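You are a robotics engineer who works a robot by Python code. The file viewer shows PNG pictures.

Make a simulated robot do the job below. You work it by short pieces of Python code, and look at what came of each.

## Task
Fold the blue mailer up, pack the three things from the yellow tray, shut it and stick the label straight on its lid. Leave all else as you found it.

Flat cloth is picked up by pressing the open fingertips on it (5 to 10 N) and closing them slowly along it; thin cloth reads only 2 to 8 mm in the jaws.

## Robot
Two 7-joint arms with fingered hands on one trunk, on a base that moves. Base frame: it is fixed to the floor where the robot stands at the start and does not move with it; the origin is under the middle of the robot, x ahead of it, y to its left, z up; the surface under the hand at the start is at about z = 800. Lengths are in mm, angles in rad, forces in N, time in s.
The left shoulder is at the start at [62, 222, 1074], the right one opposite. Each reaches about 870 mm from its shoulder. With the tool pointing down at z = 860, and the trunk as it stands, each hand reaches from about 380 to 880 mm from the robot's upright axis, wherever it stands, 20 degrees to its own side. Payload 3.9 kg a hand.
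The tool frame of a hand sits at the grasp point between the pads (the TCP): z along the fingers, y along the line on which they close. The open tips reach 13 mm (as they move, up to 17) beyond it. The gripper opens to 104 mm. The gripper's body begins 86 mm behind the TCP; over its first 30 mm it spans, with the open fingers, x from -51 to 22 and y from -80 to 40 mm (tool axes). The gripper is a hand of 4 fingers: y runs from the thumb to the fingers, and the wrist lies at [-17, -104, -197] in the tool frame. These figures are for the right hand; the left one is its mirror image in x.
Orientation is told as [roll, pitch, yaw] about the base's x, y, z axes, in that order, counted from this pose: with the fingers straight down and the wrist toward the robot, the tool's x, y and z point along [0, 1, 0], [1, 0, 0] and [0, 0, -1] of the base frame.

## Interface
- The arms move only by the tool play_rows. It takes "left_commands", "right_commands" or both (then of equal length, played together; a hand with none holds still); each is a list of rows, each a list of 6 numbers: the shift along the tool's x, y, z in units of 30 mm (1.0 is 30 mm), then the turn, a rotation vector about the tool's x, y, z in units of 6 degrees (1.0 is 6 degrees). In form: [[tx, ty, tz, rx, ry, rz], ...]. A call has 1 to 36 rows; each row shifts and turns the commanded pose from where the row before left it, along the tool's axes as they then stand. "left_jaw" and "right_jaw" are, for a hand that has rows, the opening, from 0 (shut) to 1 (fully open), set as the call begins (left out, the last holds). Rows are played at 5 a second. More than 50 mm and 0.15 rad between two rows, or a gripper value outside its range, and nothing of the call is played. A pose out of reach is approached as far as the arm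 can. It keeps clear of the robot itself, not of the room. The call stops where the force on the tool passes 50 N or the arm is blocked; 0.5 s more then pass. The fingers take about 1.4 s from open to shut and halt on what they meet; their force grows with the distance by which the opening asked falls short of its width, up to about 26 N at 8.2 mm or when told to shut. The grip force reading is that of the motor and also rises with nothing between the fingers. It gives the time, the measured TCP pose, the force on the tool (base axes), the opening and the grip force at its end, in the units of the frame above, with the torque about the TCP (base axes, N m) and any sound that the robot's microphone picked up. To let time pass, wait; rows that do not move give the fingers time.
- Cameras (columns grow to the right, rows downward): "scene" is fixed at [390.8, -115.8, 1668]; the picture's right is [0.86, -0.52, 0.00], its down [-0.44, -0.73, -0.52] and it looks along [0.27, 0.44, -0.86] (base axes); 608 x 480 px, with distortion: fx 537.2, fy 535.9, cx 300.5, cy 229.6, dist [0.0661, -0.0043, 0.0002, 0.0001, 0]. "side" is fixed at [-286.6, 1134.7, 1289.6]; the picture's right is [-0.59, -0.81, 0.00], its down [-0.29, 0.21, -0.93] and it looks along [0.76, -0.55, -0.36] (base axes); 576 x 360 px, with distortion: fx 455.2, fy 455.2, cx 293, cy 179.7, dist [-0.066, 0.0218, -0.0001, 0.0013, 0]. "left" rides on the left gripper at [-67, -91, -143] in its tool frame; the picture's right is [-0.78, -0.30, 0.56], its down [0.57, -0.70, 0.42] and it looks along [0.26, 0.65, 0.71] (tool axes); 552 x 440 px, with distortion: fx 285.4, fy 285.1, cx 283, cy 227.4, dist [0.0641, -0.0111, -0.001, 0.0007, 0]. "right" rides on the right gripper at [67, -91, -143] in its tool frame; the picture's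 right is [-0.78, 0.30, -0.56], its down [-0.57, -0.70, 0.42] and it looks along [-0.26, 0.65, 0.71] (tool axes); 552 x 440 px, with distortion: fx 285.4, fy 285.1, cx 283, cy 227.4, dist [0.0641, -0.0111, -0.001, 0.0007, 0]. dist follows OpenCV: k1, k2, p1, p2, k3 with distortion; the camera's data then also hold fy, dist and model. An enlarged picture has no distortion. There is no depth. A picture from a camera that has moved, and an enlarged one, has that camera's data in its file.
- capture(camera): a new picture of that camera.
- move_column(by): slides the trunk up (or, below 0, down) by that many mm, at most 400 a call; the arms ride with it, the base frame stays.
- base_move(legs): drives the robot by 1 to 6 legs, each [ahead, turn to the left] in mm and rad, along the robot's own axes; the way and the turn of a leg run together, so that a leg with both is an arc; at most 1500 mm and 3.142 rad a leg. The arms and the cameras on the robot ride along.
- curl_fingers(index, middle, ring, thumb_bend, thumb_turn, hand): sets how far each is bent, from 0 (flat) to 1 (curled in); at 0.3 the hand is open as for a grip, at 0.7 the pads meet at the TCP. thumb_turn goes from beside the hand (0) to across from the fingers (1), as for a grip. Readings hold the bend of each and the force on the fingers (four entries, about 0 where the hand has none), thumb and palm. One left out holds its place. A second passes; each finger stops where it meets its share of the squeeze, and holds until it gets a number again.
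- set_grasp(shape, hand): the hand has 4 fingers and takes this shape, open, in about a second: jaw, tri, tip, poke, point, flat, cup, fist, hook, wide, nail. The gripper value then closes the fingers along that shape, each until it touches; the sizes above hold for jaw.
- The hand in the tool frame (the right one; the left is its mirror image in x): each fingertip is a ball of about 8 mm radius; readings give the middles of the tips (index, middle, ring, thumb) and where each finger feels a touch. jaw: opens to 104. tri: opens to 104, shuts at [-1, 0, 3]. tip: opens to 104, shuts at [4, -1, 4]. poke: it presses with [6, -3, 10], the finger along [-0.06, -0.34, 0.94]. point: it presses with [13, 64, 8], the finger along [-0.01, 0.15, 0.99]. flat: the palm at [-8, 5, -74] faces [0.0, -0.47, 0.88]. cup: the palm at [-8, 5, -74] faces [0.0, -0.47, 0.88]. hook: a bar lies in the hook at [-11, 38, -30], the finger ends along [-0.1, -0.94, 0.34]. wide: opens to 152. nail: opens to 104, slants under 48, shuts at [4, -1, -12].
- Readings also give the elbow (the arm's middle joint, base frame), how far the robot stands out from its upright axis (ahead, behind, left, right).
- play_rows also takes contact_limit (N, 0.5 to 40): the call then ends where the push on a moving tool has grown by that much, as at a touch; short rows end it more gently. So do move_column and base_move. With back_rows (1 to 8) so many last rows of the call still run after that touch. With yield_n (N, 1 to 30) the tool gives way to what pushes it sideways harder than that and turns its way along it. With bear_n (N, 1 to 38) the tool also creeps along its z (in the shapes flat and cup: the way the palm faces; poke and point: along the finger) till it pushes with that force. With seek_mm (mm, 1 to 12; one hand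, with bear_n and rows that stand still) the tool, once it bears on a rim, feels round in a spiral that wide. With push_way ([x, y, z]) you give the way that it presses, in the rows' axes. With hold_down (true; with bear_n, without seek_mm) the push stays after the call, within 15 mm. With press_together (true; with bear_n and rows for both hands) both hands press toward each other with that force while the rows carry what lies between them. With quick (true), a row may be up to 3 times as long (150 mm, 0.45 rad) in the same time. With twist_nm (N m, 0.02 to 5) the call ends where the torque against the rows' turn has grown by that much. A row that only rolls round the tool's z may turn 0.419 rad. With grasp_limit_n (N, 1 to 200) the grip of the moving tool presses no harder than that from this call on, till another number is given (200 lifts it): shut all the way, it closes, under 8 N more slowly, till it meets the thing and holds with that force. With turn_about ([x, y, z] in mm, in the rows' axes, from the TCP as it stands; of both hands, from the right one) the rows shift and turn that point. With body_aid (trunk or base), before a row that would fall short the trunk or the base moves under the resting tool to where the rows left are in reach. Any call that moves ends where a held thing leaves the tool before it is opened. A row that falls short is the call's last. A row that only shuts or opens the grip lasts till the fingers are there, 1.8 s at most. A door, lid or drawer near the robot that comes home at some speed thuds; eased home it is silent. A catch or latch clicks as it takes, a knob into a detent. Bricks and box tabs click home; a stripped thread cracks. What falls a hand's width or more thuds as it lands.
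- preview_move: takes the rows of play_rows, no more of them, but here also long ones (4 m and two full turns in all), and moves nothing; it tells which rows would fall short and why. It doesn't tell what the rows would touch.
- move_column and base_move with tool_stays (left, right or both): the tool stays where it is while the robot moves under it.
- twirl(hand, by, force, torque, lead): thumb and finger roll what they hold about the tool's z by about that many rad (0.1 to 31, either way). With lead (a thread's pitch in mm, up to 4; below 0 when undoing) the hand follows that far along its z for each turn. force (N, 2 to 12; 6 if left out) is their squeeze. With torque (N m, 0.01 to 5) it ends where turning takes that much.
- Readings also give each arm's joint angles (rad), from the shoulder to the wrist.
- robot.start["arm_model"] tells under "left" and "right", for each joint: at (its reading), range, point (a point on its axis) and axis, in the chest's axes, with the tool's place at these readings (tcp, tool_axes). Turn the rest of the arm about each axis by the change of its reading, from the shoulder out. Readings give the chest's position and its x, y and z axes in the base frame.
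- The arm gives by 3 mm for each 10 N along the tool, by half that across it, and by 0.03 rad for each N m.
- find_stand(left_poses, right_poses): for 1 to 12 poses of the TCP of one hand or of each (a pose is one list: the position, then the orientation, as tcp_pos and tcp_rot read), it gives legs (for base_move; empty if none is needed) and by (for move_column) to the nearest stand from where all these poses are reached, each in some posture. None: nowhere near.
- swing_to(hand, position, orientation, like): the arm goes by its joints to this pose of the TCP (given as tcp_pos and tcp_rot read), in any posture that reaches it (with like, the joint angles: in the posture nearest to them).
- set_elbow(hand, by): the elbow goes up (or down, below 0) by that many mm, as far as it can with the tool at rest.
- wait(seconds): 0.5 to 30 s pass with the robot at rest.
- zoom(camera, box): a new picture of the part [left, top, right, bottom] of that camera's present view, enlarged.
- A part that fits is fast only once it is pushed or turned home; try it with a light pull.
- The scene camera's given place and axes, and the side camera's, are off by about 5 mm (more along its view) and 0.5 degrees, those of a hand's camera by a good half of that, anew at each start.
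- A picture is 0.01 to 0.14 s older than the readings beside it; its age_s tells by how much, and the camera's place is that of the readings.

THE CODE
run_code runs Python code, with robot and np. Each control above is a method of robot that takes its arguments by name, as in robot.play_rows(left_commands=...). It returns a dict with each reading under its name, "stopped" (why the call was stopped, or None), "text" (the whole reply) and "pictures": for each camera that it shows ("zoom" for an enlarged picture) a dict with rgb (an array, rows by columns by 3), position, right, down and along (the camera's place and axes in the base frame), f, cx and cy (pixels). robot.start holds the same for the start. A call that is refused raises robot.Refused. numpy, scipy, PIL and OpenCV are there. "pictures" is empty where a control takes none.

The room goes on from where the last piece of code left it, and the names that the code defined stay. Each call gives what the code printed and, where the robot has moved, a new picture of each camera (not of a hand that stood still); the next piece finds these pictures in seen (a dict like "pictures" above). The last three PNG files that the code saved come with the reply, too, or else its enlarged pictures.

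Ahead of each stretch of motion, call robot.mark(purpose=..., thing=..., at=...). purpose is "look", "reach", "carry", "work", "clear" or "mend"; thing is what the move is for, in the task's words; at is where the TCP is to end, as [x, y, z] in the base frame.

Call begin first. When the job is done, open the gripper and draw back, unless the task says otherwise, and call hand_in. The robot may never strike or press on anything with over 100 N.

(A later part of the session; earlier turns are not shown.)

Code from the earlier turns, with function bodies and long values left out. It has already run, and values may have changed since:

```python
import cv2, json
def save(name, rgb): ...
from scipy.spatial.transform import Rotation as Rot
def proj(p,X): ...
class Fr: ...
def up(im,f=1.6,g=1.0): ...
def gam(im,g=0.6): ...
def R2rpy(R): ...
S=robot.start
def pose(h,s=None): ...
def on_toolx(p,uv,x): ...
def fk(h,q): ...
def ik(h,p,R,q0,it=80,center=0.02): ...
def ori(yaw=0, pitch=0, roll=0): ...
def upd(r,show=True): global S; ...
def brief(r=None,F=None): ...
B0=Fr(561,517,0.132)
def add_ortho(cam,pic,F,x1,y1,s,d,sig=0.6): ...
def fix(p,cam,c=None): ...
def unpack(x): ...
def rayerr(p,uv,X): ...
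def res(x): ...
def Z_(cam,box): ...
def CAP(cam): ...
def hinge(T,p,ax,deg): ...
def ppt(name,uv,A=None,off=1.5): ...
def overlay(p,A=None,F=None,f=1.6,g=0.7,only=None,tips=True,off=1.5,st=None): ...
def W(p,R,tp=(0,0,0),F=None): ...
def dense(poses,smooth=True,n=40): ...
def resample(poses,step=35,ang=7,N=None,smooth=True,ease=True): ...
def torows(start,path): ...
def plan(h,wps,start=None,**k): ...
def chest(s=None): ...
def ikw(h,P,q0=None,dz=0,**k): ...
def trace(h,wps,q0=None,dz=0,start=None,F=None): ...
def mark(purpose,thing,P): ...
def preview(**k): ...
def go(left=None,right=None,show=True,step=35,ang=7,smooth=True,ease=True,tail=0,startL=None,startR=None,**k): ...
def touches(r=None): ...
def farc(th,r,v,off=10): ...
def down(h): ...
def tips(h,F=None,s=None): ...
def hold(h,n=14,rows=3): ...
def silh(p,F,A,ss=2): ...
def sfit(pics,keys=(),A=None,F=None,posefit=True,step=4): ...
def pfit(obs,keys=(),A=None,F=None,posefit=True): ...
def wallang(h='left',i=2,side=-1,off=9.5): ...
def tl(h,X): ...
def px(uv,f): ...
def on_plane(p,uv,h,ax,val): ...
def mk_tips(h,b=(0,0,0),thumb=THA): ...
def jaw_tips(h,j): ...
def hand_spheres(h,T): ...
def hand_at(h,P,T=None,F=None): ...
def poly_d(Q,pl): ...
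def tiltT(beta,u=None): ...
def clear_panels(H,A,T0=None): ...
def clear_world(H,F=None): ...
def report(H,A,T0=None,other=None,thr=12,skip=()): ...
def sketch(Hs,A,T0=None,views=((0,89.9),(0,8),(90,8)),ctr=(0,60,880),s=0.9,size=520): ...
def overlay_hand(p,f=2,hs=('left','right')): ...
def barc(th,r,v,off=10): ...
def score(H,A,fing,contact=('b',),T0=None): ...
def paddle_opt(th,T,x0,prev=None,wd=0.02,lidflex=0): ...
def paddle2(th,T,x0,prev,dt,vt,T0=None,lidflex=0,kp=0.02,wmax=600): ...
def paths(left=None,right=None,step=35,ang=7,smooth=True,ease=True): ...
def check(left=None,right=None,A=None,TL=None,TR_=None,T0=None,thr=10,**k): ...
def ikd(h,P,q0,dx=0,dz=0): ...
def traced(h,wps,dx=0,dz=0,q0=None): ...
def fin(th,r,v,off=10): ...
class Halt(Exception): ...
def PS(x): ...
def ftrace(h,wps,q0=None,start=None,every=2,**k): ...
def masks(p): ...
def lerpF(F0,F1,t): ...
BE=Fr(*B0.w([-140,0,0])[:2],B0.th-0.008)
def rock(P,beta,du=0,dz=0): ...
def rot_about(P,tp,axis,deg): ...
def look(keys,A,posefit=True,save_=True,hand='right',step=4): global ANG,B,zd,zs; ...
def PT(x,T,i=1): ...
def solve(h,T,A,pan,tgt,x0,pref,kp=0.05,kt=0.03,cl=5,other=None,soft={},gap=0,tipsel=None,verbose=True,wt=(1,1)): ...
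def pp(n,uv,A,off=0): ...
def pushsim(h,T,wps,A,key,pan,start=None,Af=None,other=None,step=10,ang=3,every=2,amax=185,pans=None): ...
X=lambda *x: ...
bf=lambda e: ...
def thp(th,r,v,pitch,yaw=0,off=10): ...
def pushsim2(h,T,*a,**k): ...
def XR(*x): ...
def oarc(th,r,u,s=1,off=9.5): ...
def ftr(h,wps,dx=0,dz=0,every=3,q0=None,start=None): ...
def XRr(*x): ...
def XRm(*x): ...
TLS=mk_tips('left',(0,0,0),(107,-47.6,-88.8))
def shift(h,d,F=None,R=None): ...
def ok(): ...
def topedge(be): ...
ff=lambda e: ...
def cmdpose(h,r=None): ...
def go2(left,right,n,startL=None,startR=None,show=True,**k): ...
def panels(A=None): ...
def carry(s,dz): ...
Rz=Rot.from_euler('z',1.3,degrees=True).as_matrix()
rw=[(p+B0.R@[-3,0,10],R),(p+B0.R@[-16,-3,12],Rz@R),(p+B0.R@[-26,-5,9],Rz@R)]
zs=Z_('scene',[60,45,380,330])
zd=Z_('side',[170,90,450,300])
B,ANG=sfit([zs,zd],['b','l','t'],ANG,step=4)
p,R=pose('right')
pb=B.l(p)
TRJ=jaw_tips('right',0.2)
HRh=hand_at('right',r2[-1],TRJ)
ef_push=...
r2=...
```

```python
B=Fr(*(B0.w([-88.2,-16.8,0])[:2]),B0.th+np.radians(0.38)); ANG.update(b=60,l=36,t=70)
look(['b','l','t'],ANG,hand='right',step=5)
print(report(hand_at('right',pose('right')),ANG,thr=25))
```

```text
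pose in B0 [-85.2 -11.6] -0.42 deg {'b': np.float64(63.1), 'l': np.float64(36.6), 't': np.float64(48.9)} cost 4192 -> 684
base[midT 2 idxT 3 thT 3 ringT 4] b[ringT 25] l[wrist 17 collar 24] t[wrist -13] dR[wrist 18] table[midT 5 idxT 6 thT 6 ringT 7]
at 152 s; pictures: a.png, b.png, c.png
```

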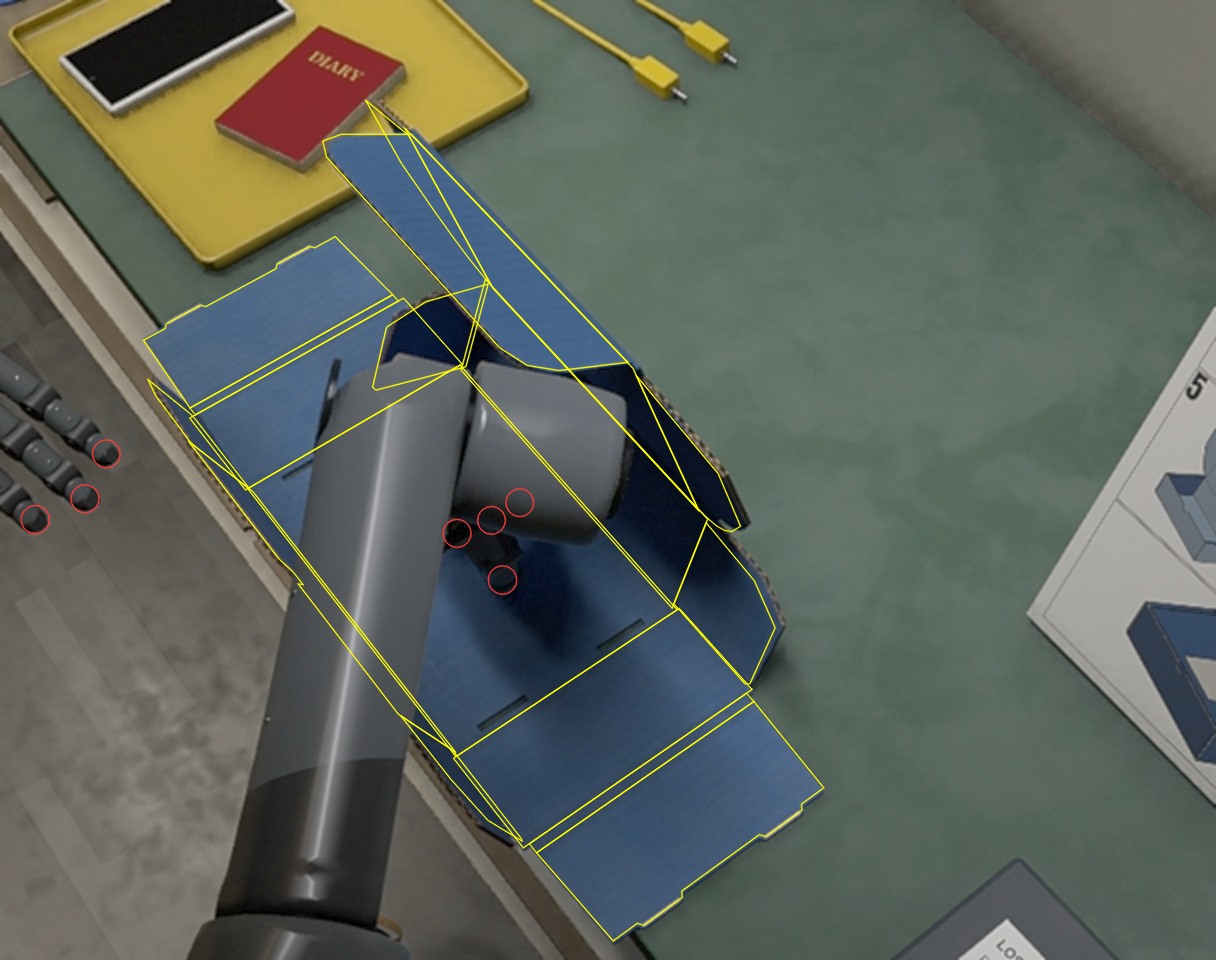

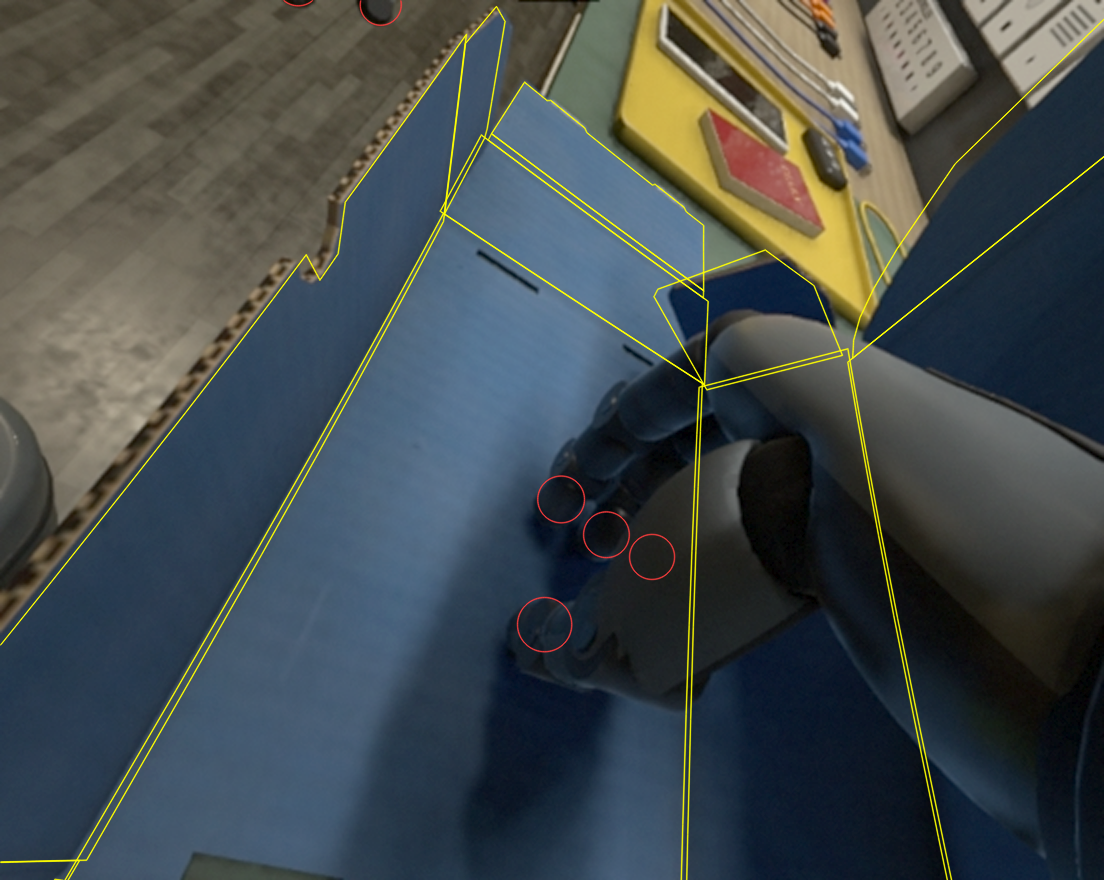

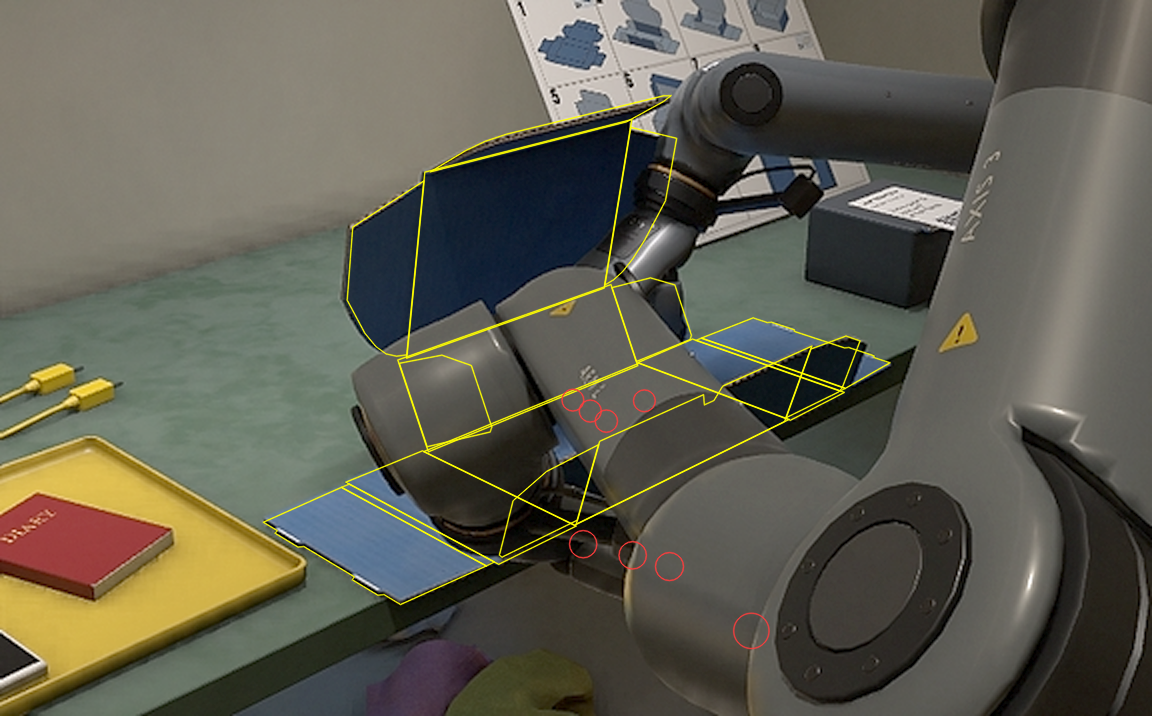

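```python
B=Fr(*(B0.w([-87,-14.5,0])[:2]),B0.th+np.radians(0.15)); ANG.update(b=61.5,l=37.5,t=49,f=74,efL=0,efR=-1)
mark('work','blue mailer base (hold down)',pose('right'))
hold('right',22,rows=6); ok()
HR=hand_at('right',pose('right'))
fa=[XR(-118,110,850,-60,4,0),XR(*farc(72,56,42,14),-50,8,0)]
fb=[XR(*farc(t,r,v,9.5),y,p,0) for t,r,v,y,p in[(92,56,36,-48,8),(115,56,36,-46,6),(135,56,37,-44,3),(142,56,38,-43,2)]]
_=pushsim('left',TLS,fa+fb,ANG,'f','f',other=HR,step=4,ang=1.5,every=6,pans=['f'])
print(go(left=fa+fb,step=25,dry=True)['text'][:100])
```

```text
t 153.4 stopped: None
  L box [-193.7  245.9  809.9] rpy [ -0.1   0.1 -70.7] F [-0.1 -0.5  0.2] w 165.4 ff [0.0, 0.0, 0.0, 0.1, 0.0, 0.0]
  R box [ 10.3 -21.6 814.6] rpy [ 1.   0.9 80.4] F [-2.3 -7.  20.4] w 26.1 ff [0.0, 1.3, 0.1, 0.0, 19.1, 0.0]
0 [-148.  146.  830.] f=74 gap 58  
6 [-145.  126.  837.] f=74 gap 42  
12 [-142.  106.  843.] f=74 gap 28  
18 [-138.   86.  846.] f=74 gap 20  
24 [-135.   66.  847.] f=74 gap 18  
30 [-132.   45.  847.] f=74 gap 17  
36 [-127.   25.  847.] f=74 gap 13  
42 [-110.   12.  851.] f=78 ringT f at [-129.   38.] edge0°  
48 [-84.   9. 854.] f=103 ringT f at [-128.   36.] edge0°  
54 [-57.  10. 846.] f=131 ringT f at [-129.   37.] edge0°  
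56 [-47.  11. 839.] f=142 ringT f at [-129.   38.] edge0°  
every row is in reach
left fingertips at the last pose, as now bent (base frame): [[406.0, 479.0, 843.0], [430.0, 495.0, 839.0], [438.0, 523.0, 842.0], [235.0, 485.0, 903.0]]
every row is in reach
left fingertips at the last pose, as now bent (base frame): [[406.0, 479.0, 84
at 153 s; pictures: scene, right, side
```

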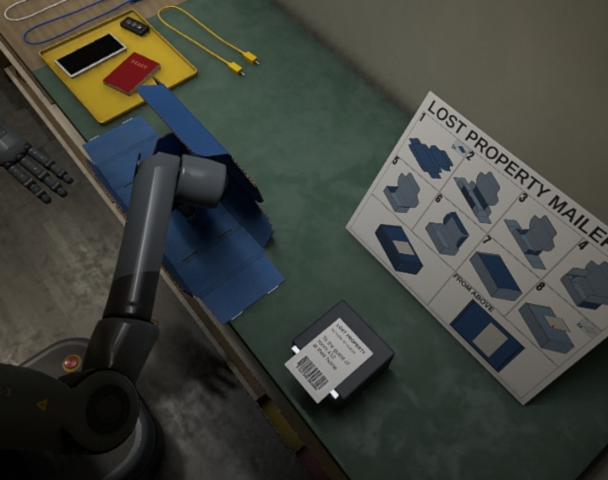

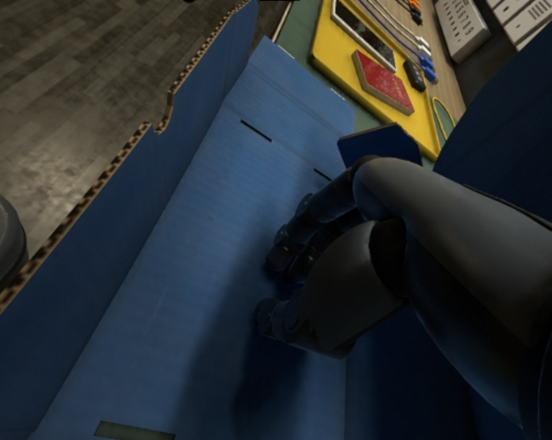

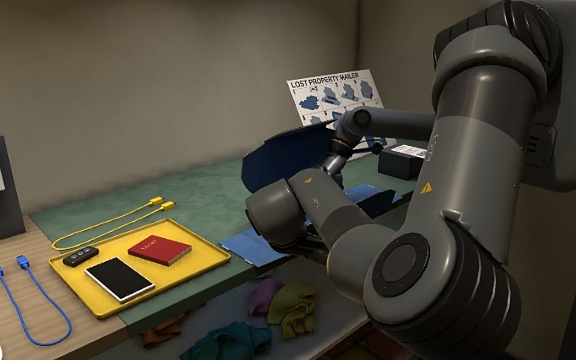

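```python
fb=[XR(*farc(t,r,v,9.5),y,p,0) for t,r,v,y,p in[(92,56,30,-48,8),(115,56,28,-46,6),(134,55,28,-44,3)]]
fa=[XR(-118,105,850,-60,4,0),XR(*farc(72,56,38,14),-50,8,0)]
mark('work','blue mailer front wall',fb[-1])
go(left=fa+fb,step=26,ang=6); ok()
for w in(0.5,2.5):
    r=upd(robot.wait(seconds=w),False); print(r['time_s'],np.round(np.array(r['left_wrist_force'])@B.R,2),r['left_finger forces'],r['left_moment'],np.round(tips('left')[2],1))
zs=Z_('scene',[60,110,260,330]); save('a.png',overlay(zs,dict(f=130),f=2))
```

```text
t 155.9 stopped: None
  L box [-138.9   67.3  819.5] rpy [ -0.1  -3.3 -43.8] F [-1.1  0.5  0.1] w 165.4 ff [0.1, 0.0, 2.3, 0.1, 0.1, 0.0]
  R box [ 11.3 -17.7 814.7] rpy [ 0.9  0.6 80.4] F [-1.  -3.2 22.3] w 26.3 ff [3.1, 1.6, 0.1, 0.0, 17.1, 0.0]
156.4 [-1.51  0.03  2.9 ] [0.0, 0.0, 2.7, 0.1, 0.1, 0.0] [-0.04, -0.32, -0.06] [-46.6  30.5 845.4]
158.9 [ 1.23 -1.91  4.9 ] [0.0, 0.0, 5.4, 0.1, 0.0, 0.1] [-0.09, -0.52, -0.07] [-39.7  26.2 858.5]
at 159 s; pictures: scene, right, left, side, a.png
```

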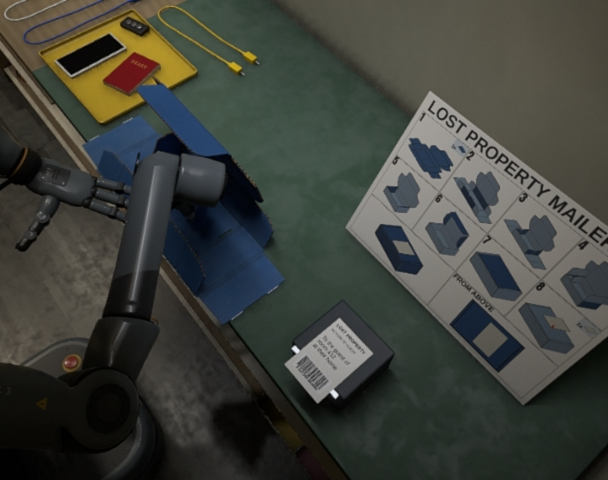

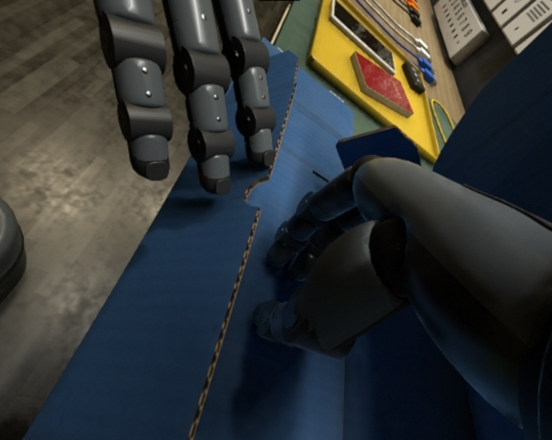

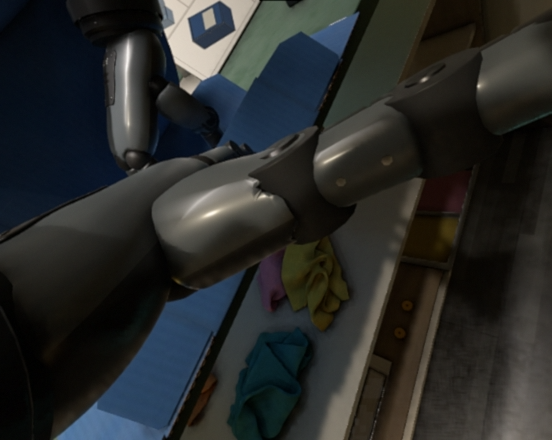

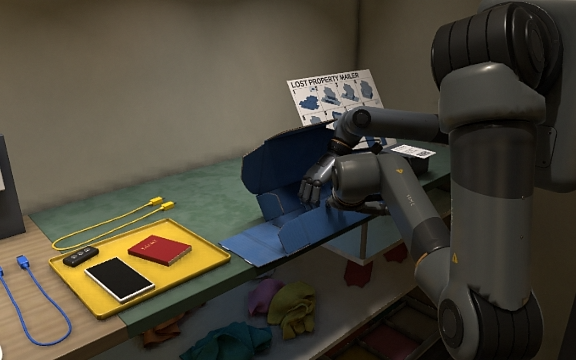

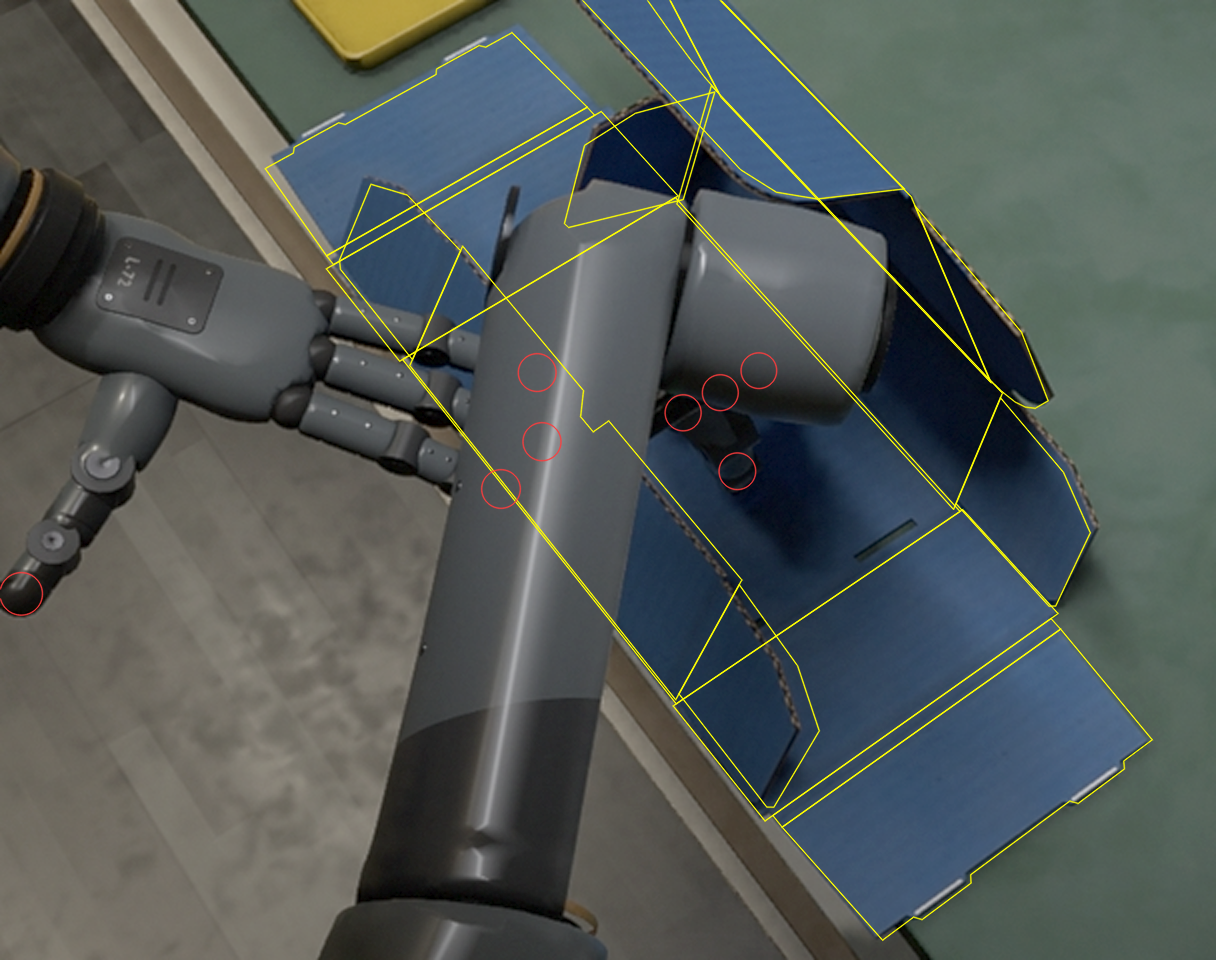

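```python
print(S['left_fingertips'],S['left_bend'],S['left_touch'])
for w in(3,5):
    r=upd(robot.wait(seconds=w),False); print(r['time_s'],np.round(np.array(r['left_wrist_force'])@B.R,2),r['left_finger forces'],r['left_moment'],np.round(tips('left')[2],1))
cr=CAP('right'); save('a.png',overlay(cr,dict(f=123),f=2))
```

```text
[[-15.9, 95.4, -23.3], [10.6, 105.5, -18.8], [39.4, 99.9, -28.0], [-107.0, -47.6, -88.8]] [0.01, 0.0, 0.0, 0.0, 0.0] [None, None, [41.5, 107.9, -27.4], None]
161.9 [ 2.91 -1.46  6.6 ] [0.0, 0.0, 6.9, 0.0, 0.0, 0.0] [-0.08, -0.64, -0.07] [-40.6  26.6 856.6]
166.9 [-1.61  0.75  2.7 ] [0.0, 0.1, 2.9, 0.1, 0.0, 0.0] [-0.06, -0.24, -0.09] [-48.5  32.3 843.3]
at 167 s; pictures: scene, side, a.png
```

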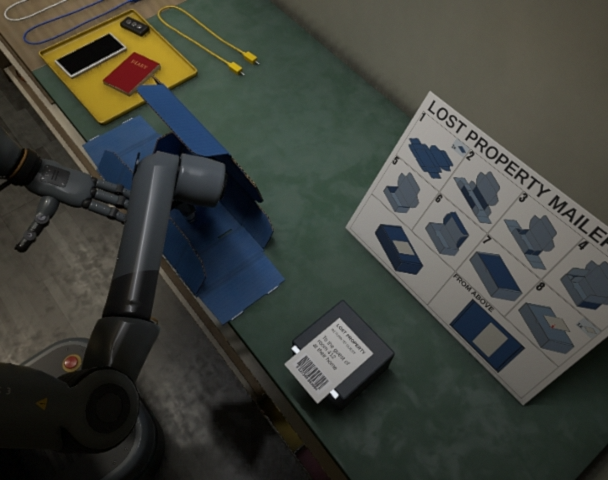

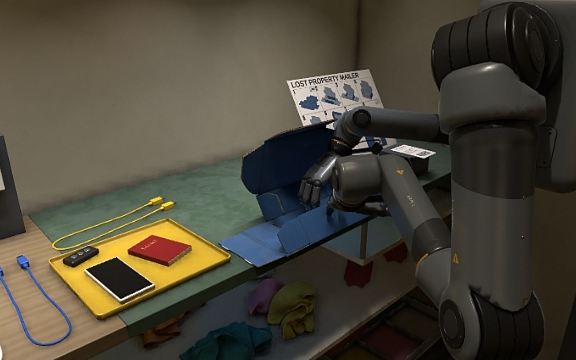

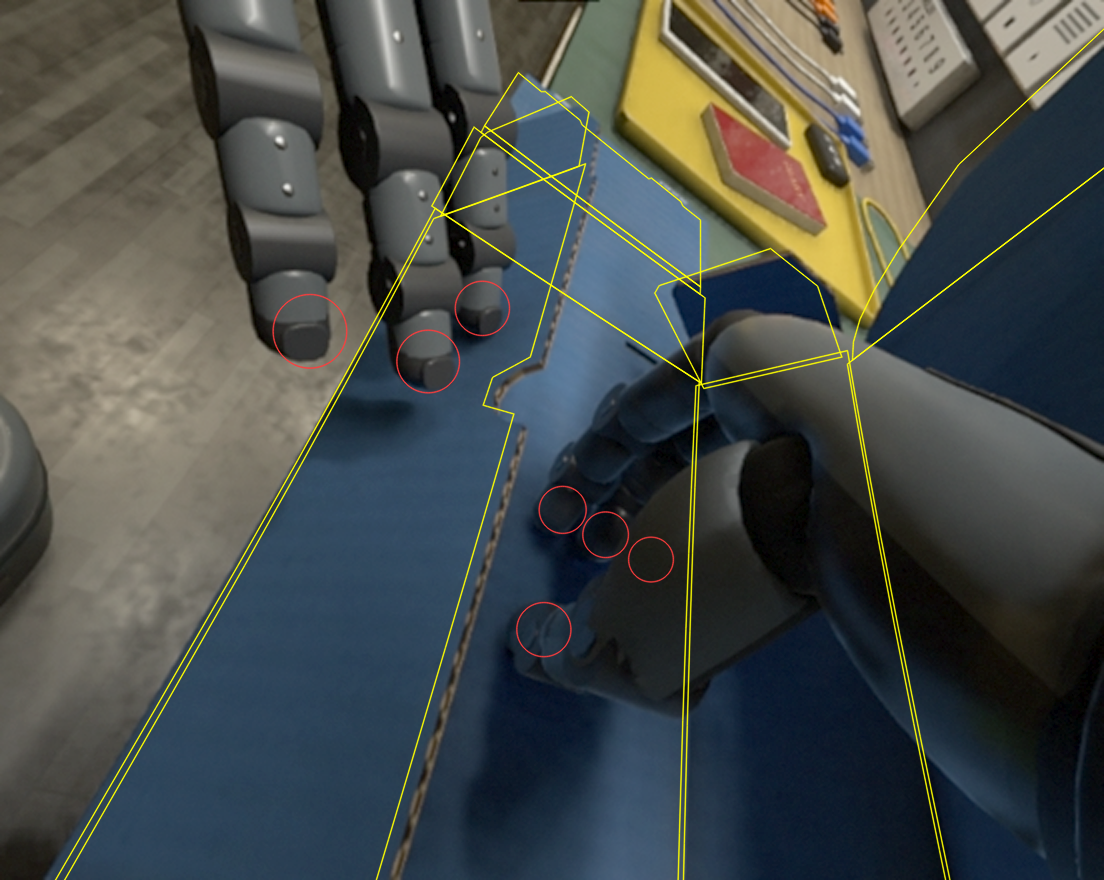

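```python
bk=[XR(*farc(t,r,v,9.5),y,p,0) for t,r,v,y,p in[(112,55,32,-46,4),(90,55,36,-48,5),(68,54,50,-52,4)]]+[X(-138,100,840,-64,2,0),X(-132,152,824,-71,0,0)]
mark('reach','blue mailer front-left ear',bk[-1])
go(left=bk,step=26,ang=6); ok()
zs=Z_('scene',[60,45,380,330]); zd=Z_('side',[170,90,450,300]); cr=CAP('right')
B,ANG=sfit([zs,zd],['b','l','t'],ANG,step=3)
save('a.png',overlay(zs,f=2)); save('b.png',overlay(cr,f=2)); save('c.png',overlay(CAP('left'),f=2))
```

```text
t 170.1 stopped: None
  L box [-172.2  249.6  805.2] rpy [ -1.    0.3 -71.1] F [0.  0.1 0.4] w 165.4 ff [0.1, 0.0, 0.0, 0.0, 0.0, 0.0]
  R box [ 11.5 -17.5 814.7] rpy [ 0.9  0.7 80.4] F [-0.1 -3.7 21.1] w 26.3 ff [3.2, 1.7, 0.0, 0.0, 17.3, 0.0]
pose in B0 [-84.5 -11.8] -0.60 deg {'b': np.float64(62.7), 'l': np.float64(37.4), 't': np.float64(48.5)} cost 1568 -> 637
at 170 s; pictures: scene, left, side, a.png, b.png, c.png
```

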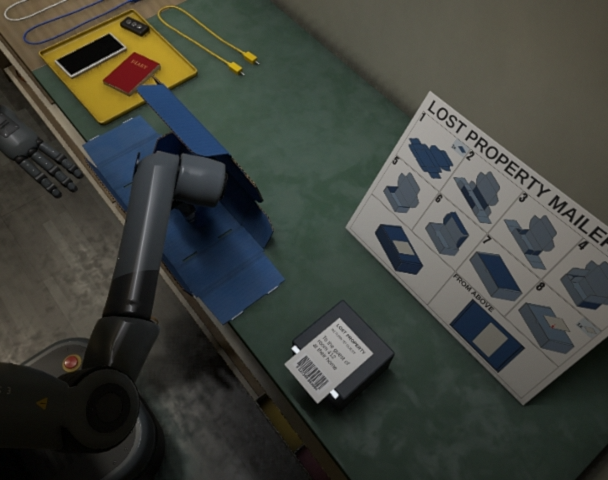

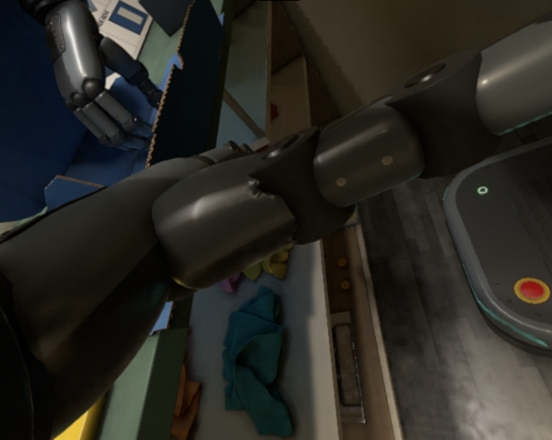

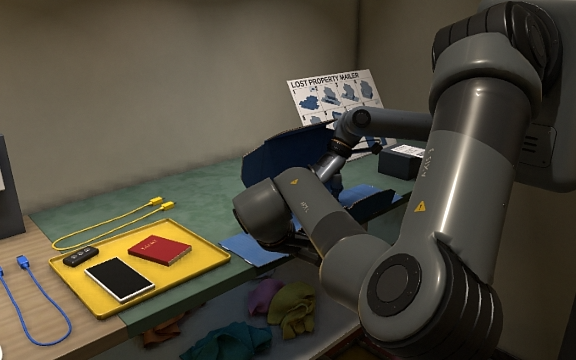

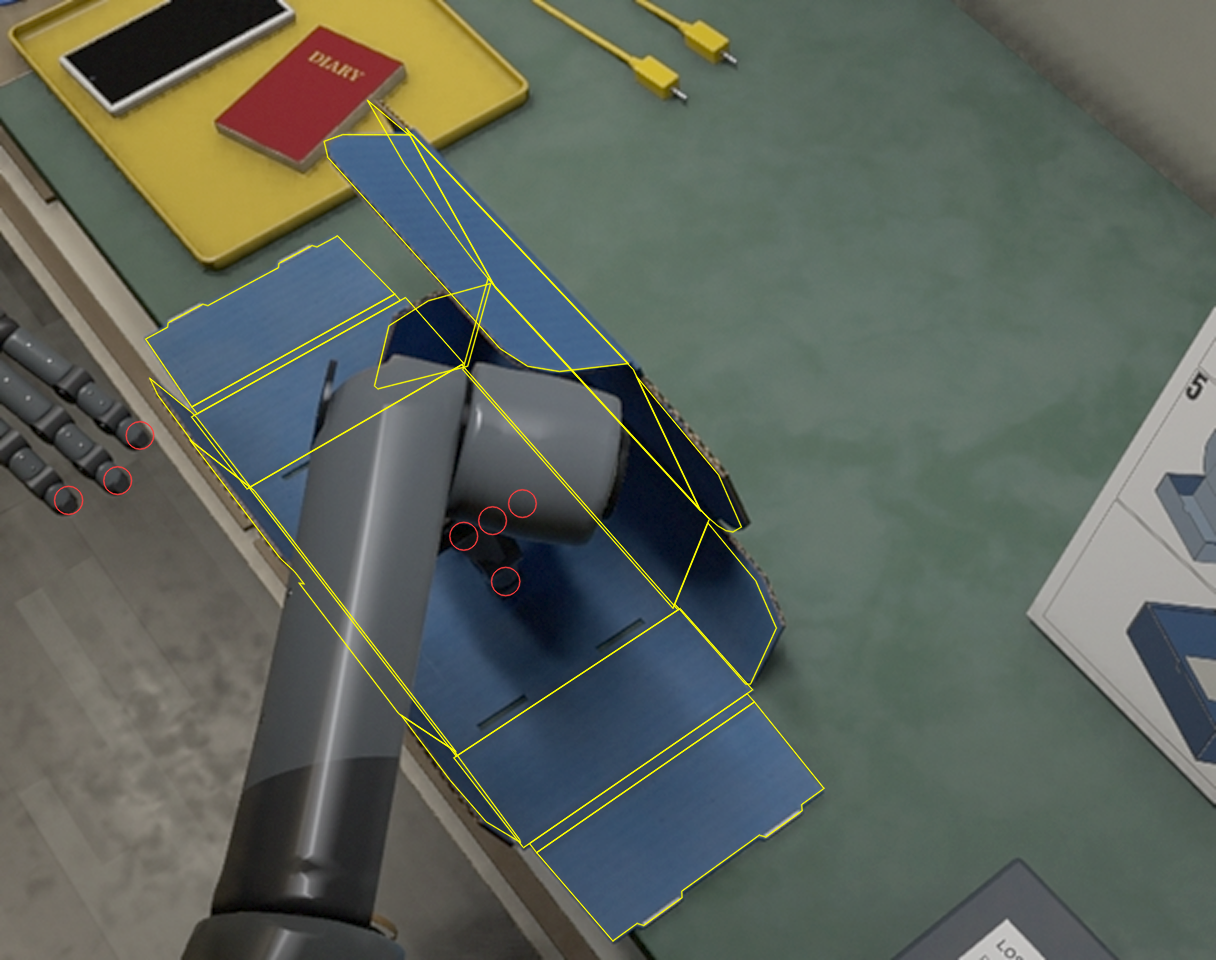

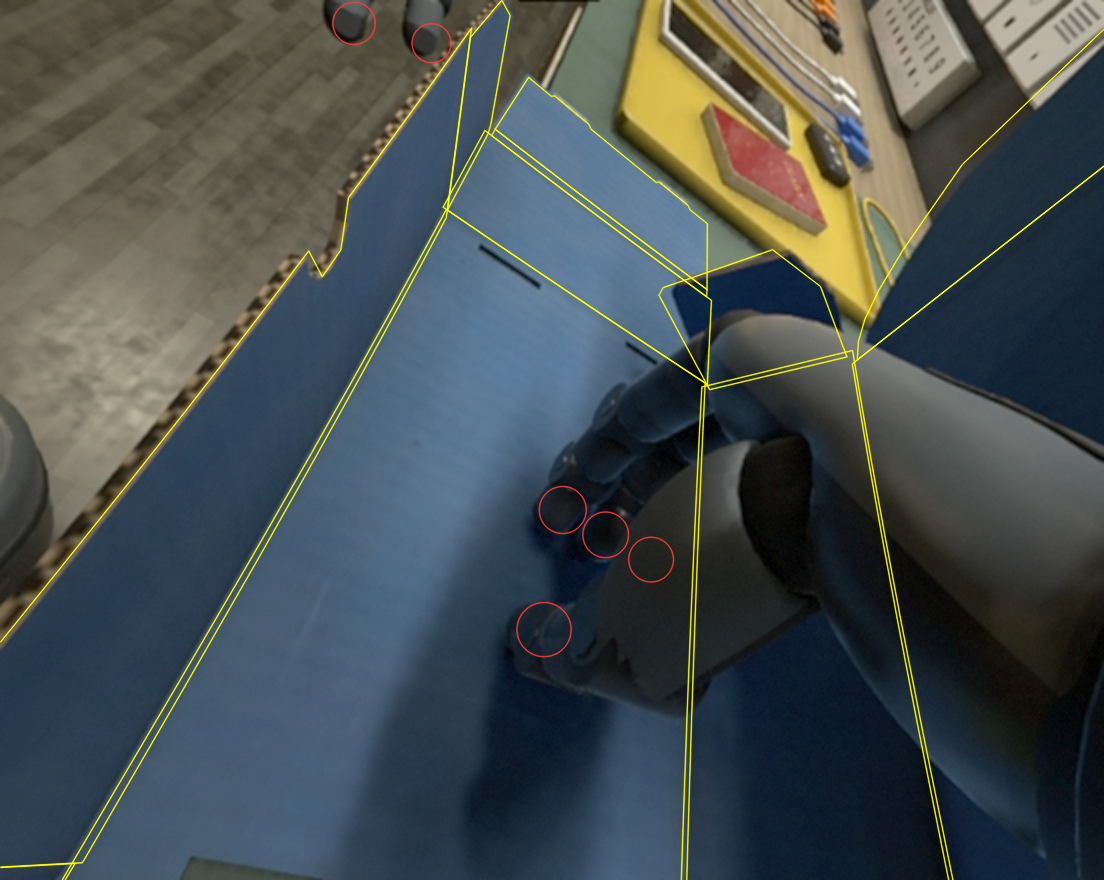

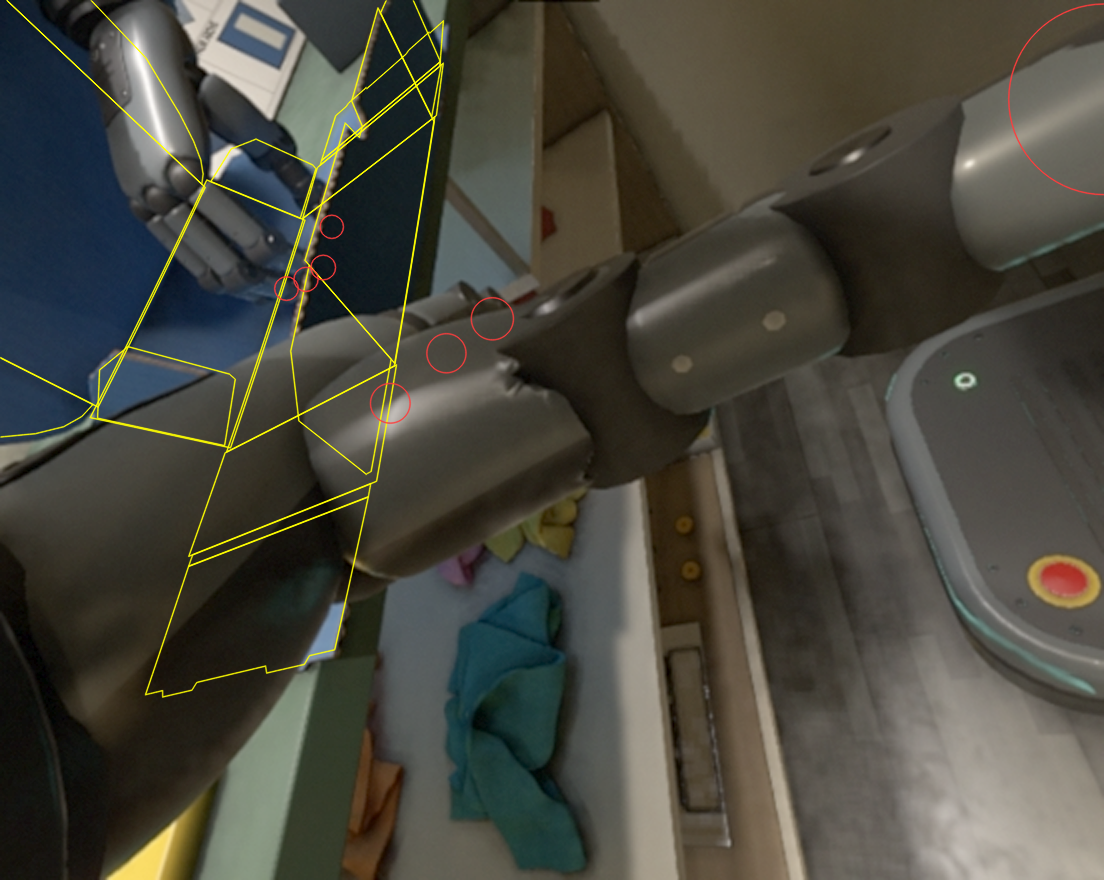

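```python
HR=hand_at('right',pose('right'))
ef_push=[X(-108,152,821,-71,0,0),X(-80,149,823,-72,0,0),X(-52,139,831,-73,-3,0),X(-36,118,835,-75,-8,0),X(-31,94,833,-78,-13,0),X(-30,70,831,-84,-16,0),X(-38,54,828,-88,-18,0)]
_=pushsim('left',TLS,ef_push,dict(ANG,efL=0),'efL','efL',Af=ff,other=HR,step=6,ang=2,every=4)
mark('work','blue mailer front-left ear',ef_push[-1])
go(left=ef_push,step=22,ang=6); ok()
print(np.round(tips('left')),S.get('left_touch'))
A=dict(f=66,efL=165)
save('a.png',overlay(CAP('right'),A,f=2)); save('b.png',overlay(CAP('left'),A,f=2,g=0.5))
```

```text
0 [-127.  150.  823.] efL=0 gap 13  
4 [-105.  152.  821.] efL=6 ringT efL at [-98. 169.] edge0°  
8 [-83. 150. 823.] efL=27 ringT efL at [-96. 169.] edge0°  
12 [-63. 144. 827.] efL=47 ringT efL at [-96. 174.] edge0°  
16 [-46. 134. 832.] efL=68 midT efL at [-98. 150.] edge0°  
20 [-35. 116. 835.] efL=95 midT efL at [-96. 155.] edge0°  
24 [-31.  94. 833.] efL=132 idxT efL at [-103.  137.] edge0°  
28 [-29.  72. 831.] efL=149 idxT efL at [-99. 151.] edge0°  
31 [-38.  54. 828.] efL=167 idxT efL at [-100.  160.] edge0°  
t 172.6 stopped: None
  L box [-53.6 159.6 841.3] rpy [  0.3  18.4 -87.9] F [ 1.4 -0.4  0.5] w 164.1 ff [0.7, 0.0, 0.0, 0.1, 0.0, 0.1]
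  R box [  9.2 -20.1 814.7] rpy [ 0.9  0.6 81.1] F [-1.6 -3.3 22.7] w 26.3 ff [2.8, 1.6, 0.1, 0.0, 17.8, 0.0]
[[ -66.   65.  832.]
 [ -39.   54.  826.]
 [ -11.   60.  834.]
 [-162.  173.  940.]] [[-20.8, 99.6, -18.0], None, None, None]
at 173 s; pictures: scene, left, side, a.png, b.png
```

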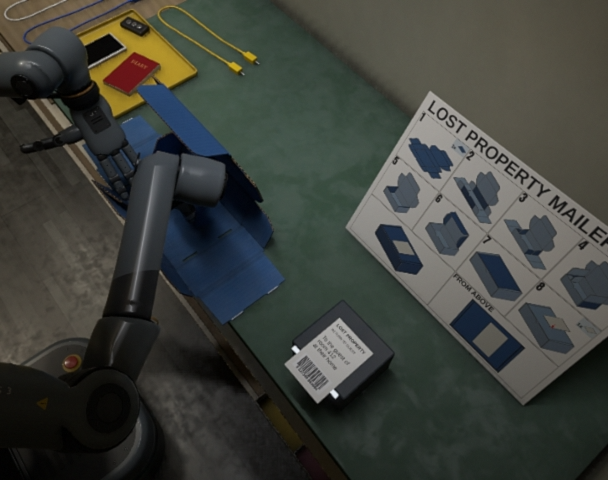

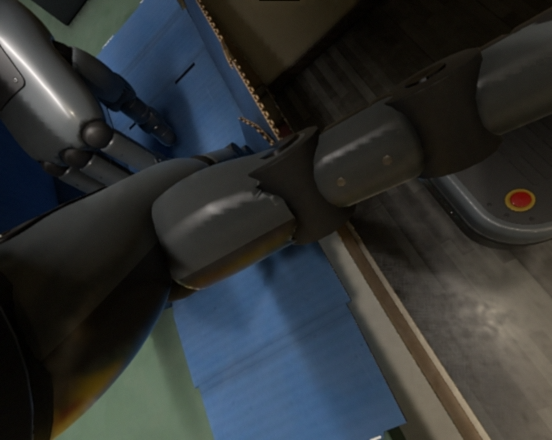

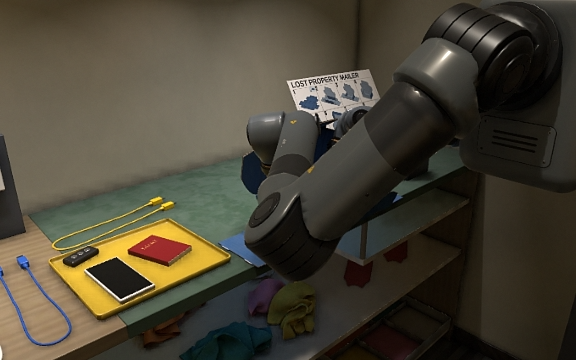

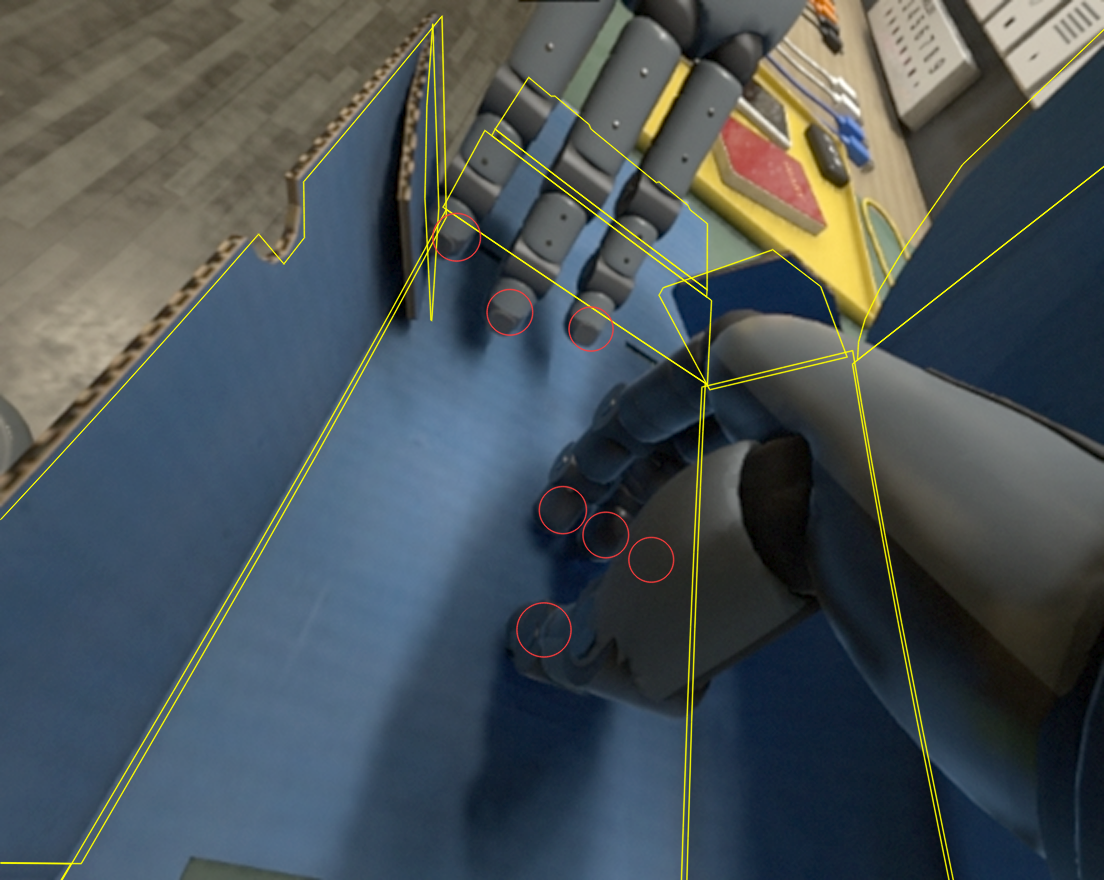

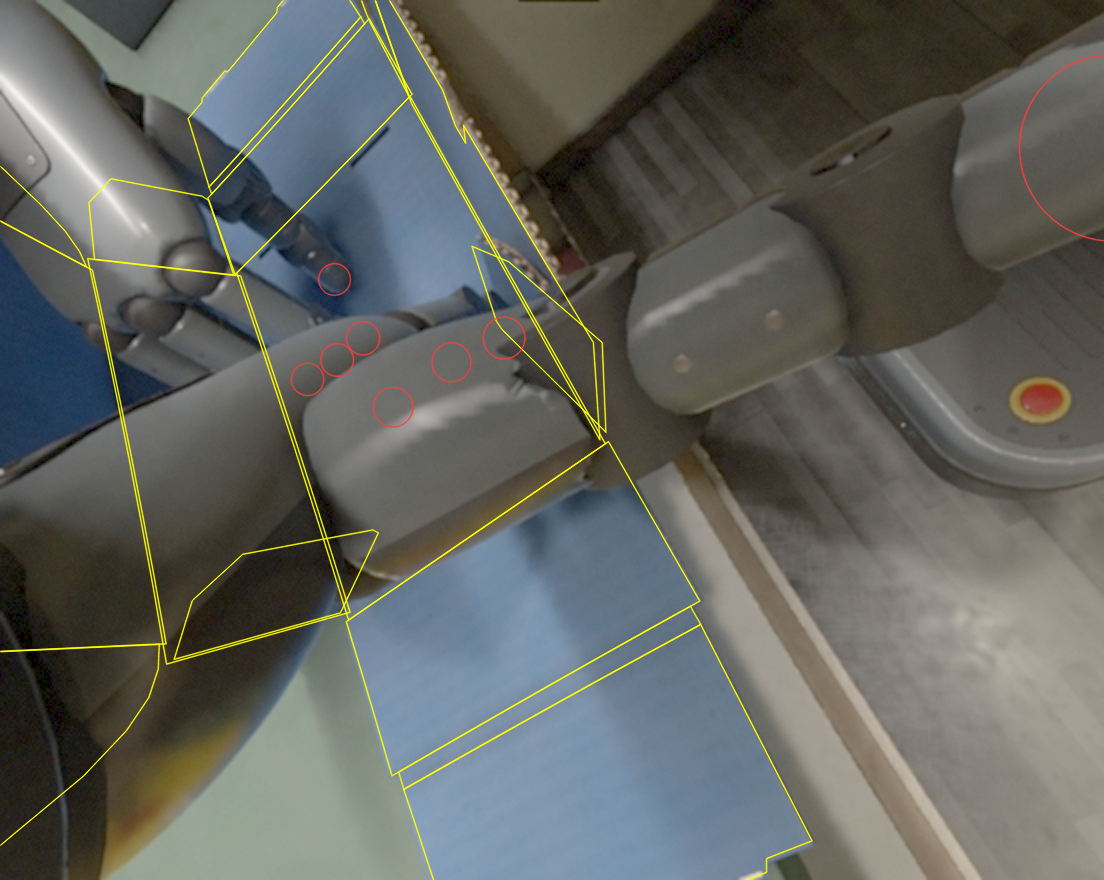

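```python
z=Z_('left',[320,340,440,440]); save('a.png',gam(up(z['rgb'],1.6),0.7)); print(z['rgb'].shape)
e=B.l(BE.o); dth=BE.th-B.th; print([round(e[0]-(v-e[1])*np.tan(dth),1) for v in(-240,0,170,240)])
im=overlay(z,f=1.6,tips=False)
for v in np.arange(150,330,10):
    q=(proj(z,B.w([e[0]-(v-e[1])*np.tan(dth),v,800]))+.5)*1.6-.5; cv2.circle(im,tuple(int(x) for x in q),3,(255,0,0),-1)
save('b.png',im)
```

```text
(443, 552, 3)
[np.float64(-55.0), np.float64(-55.6), np.float64(-56.0), np.float64(-56.2)]
at 173 s; pictures: a.png, b.png
```

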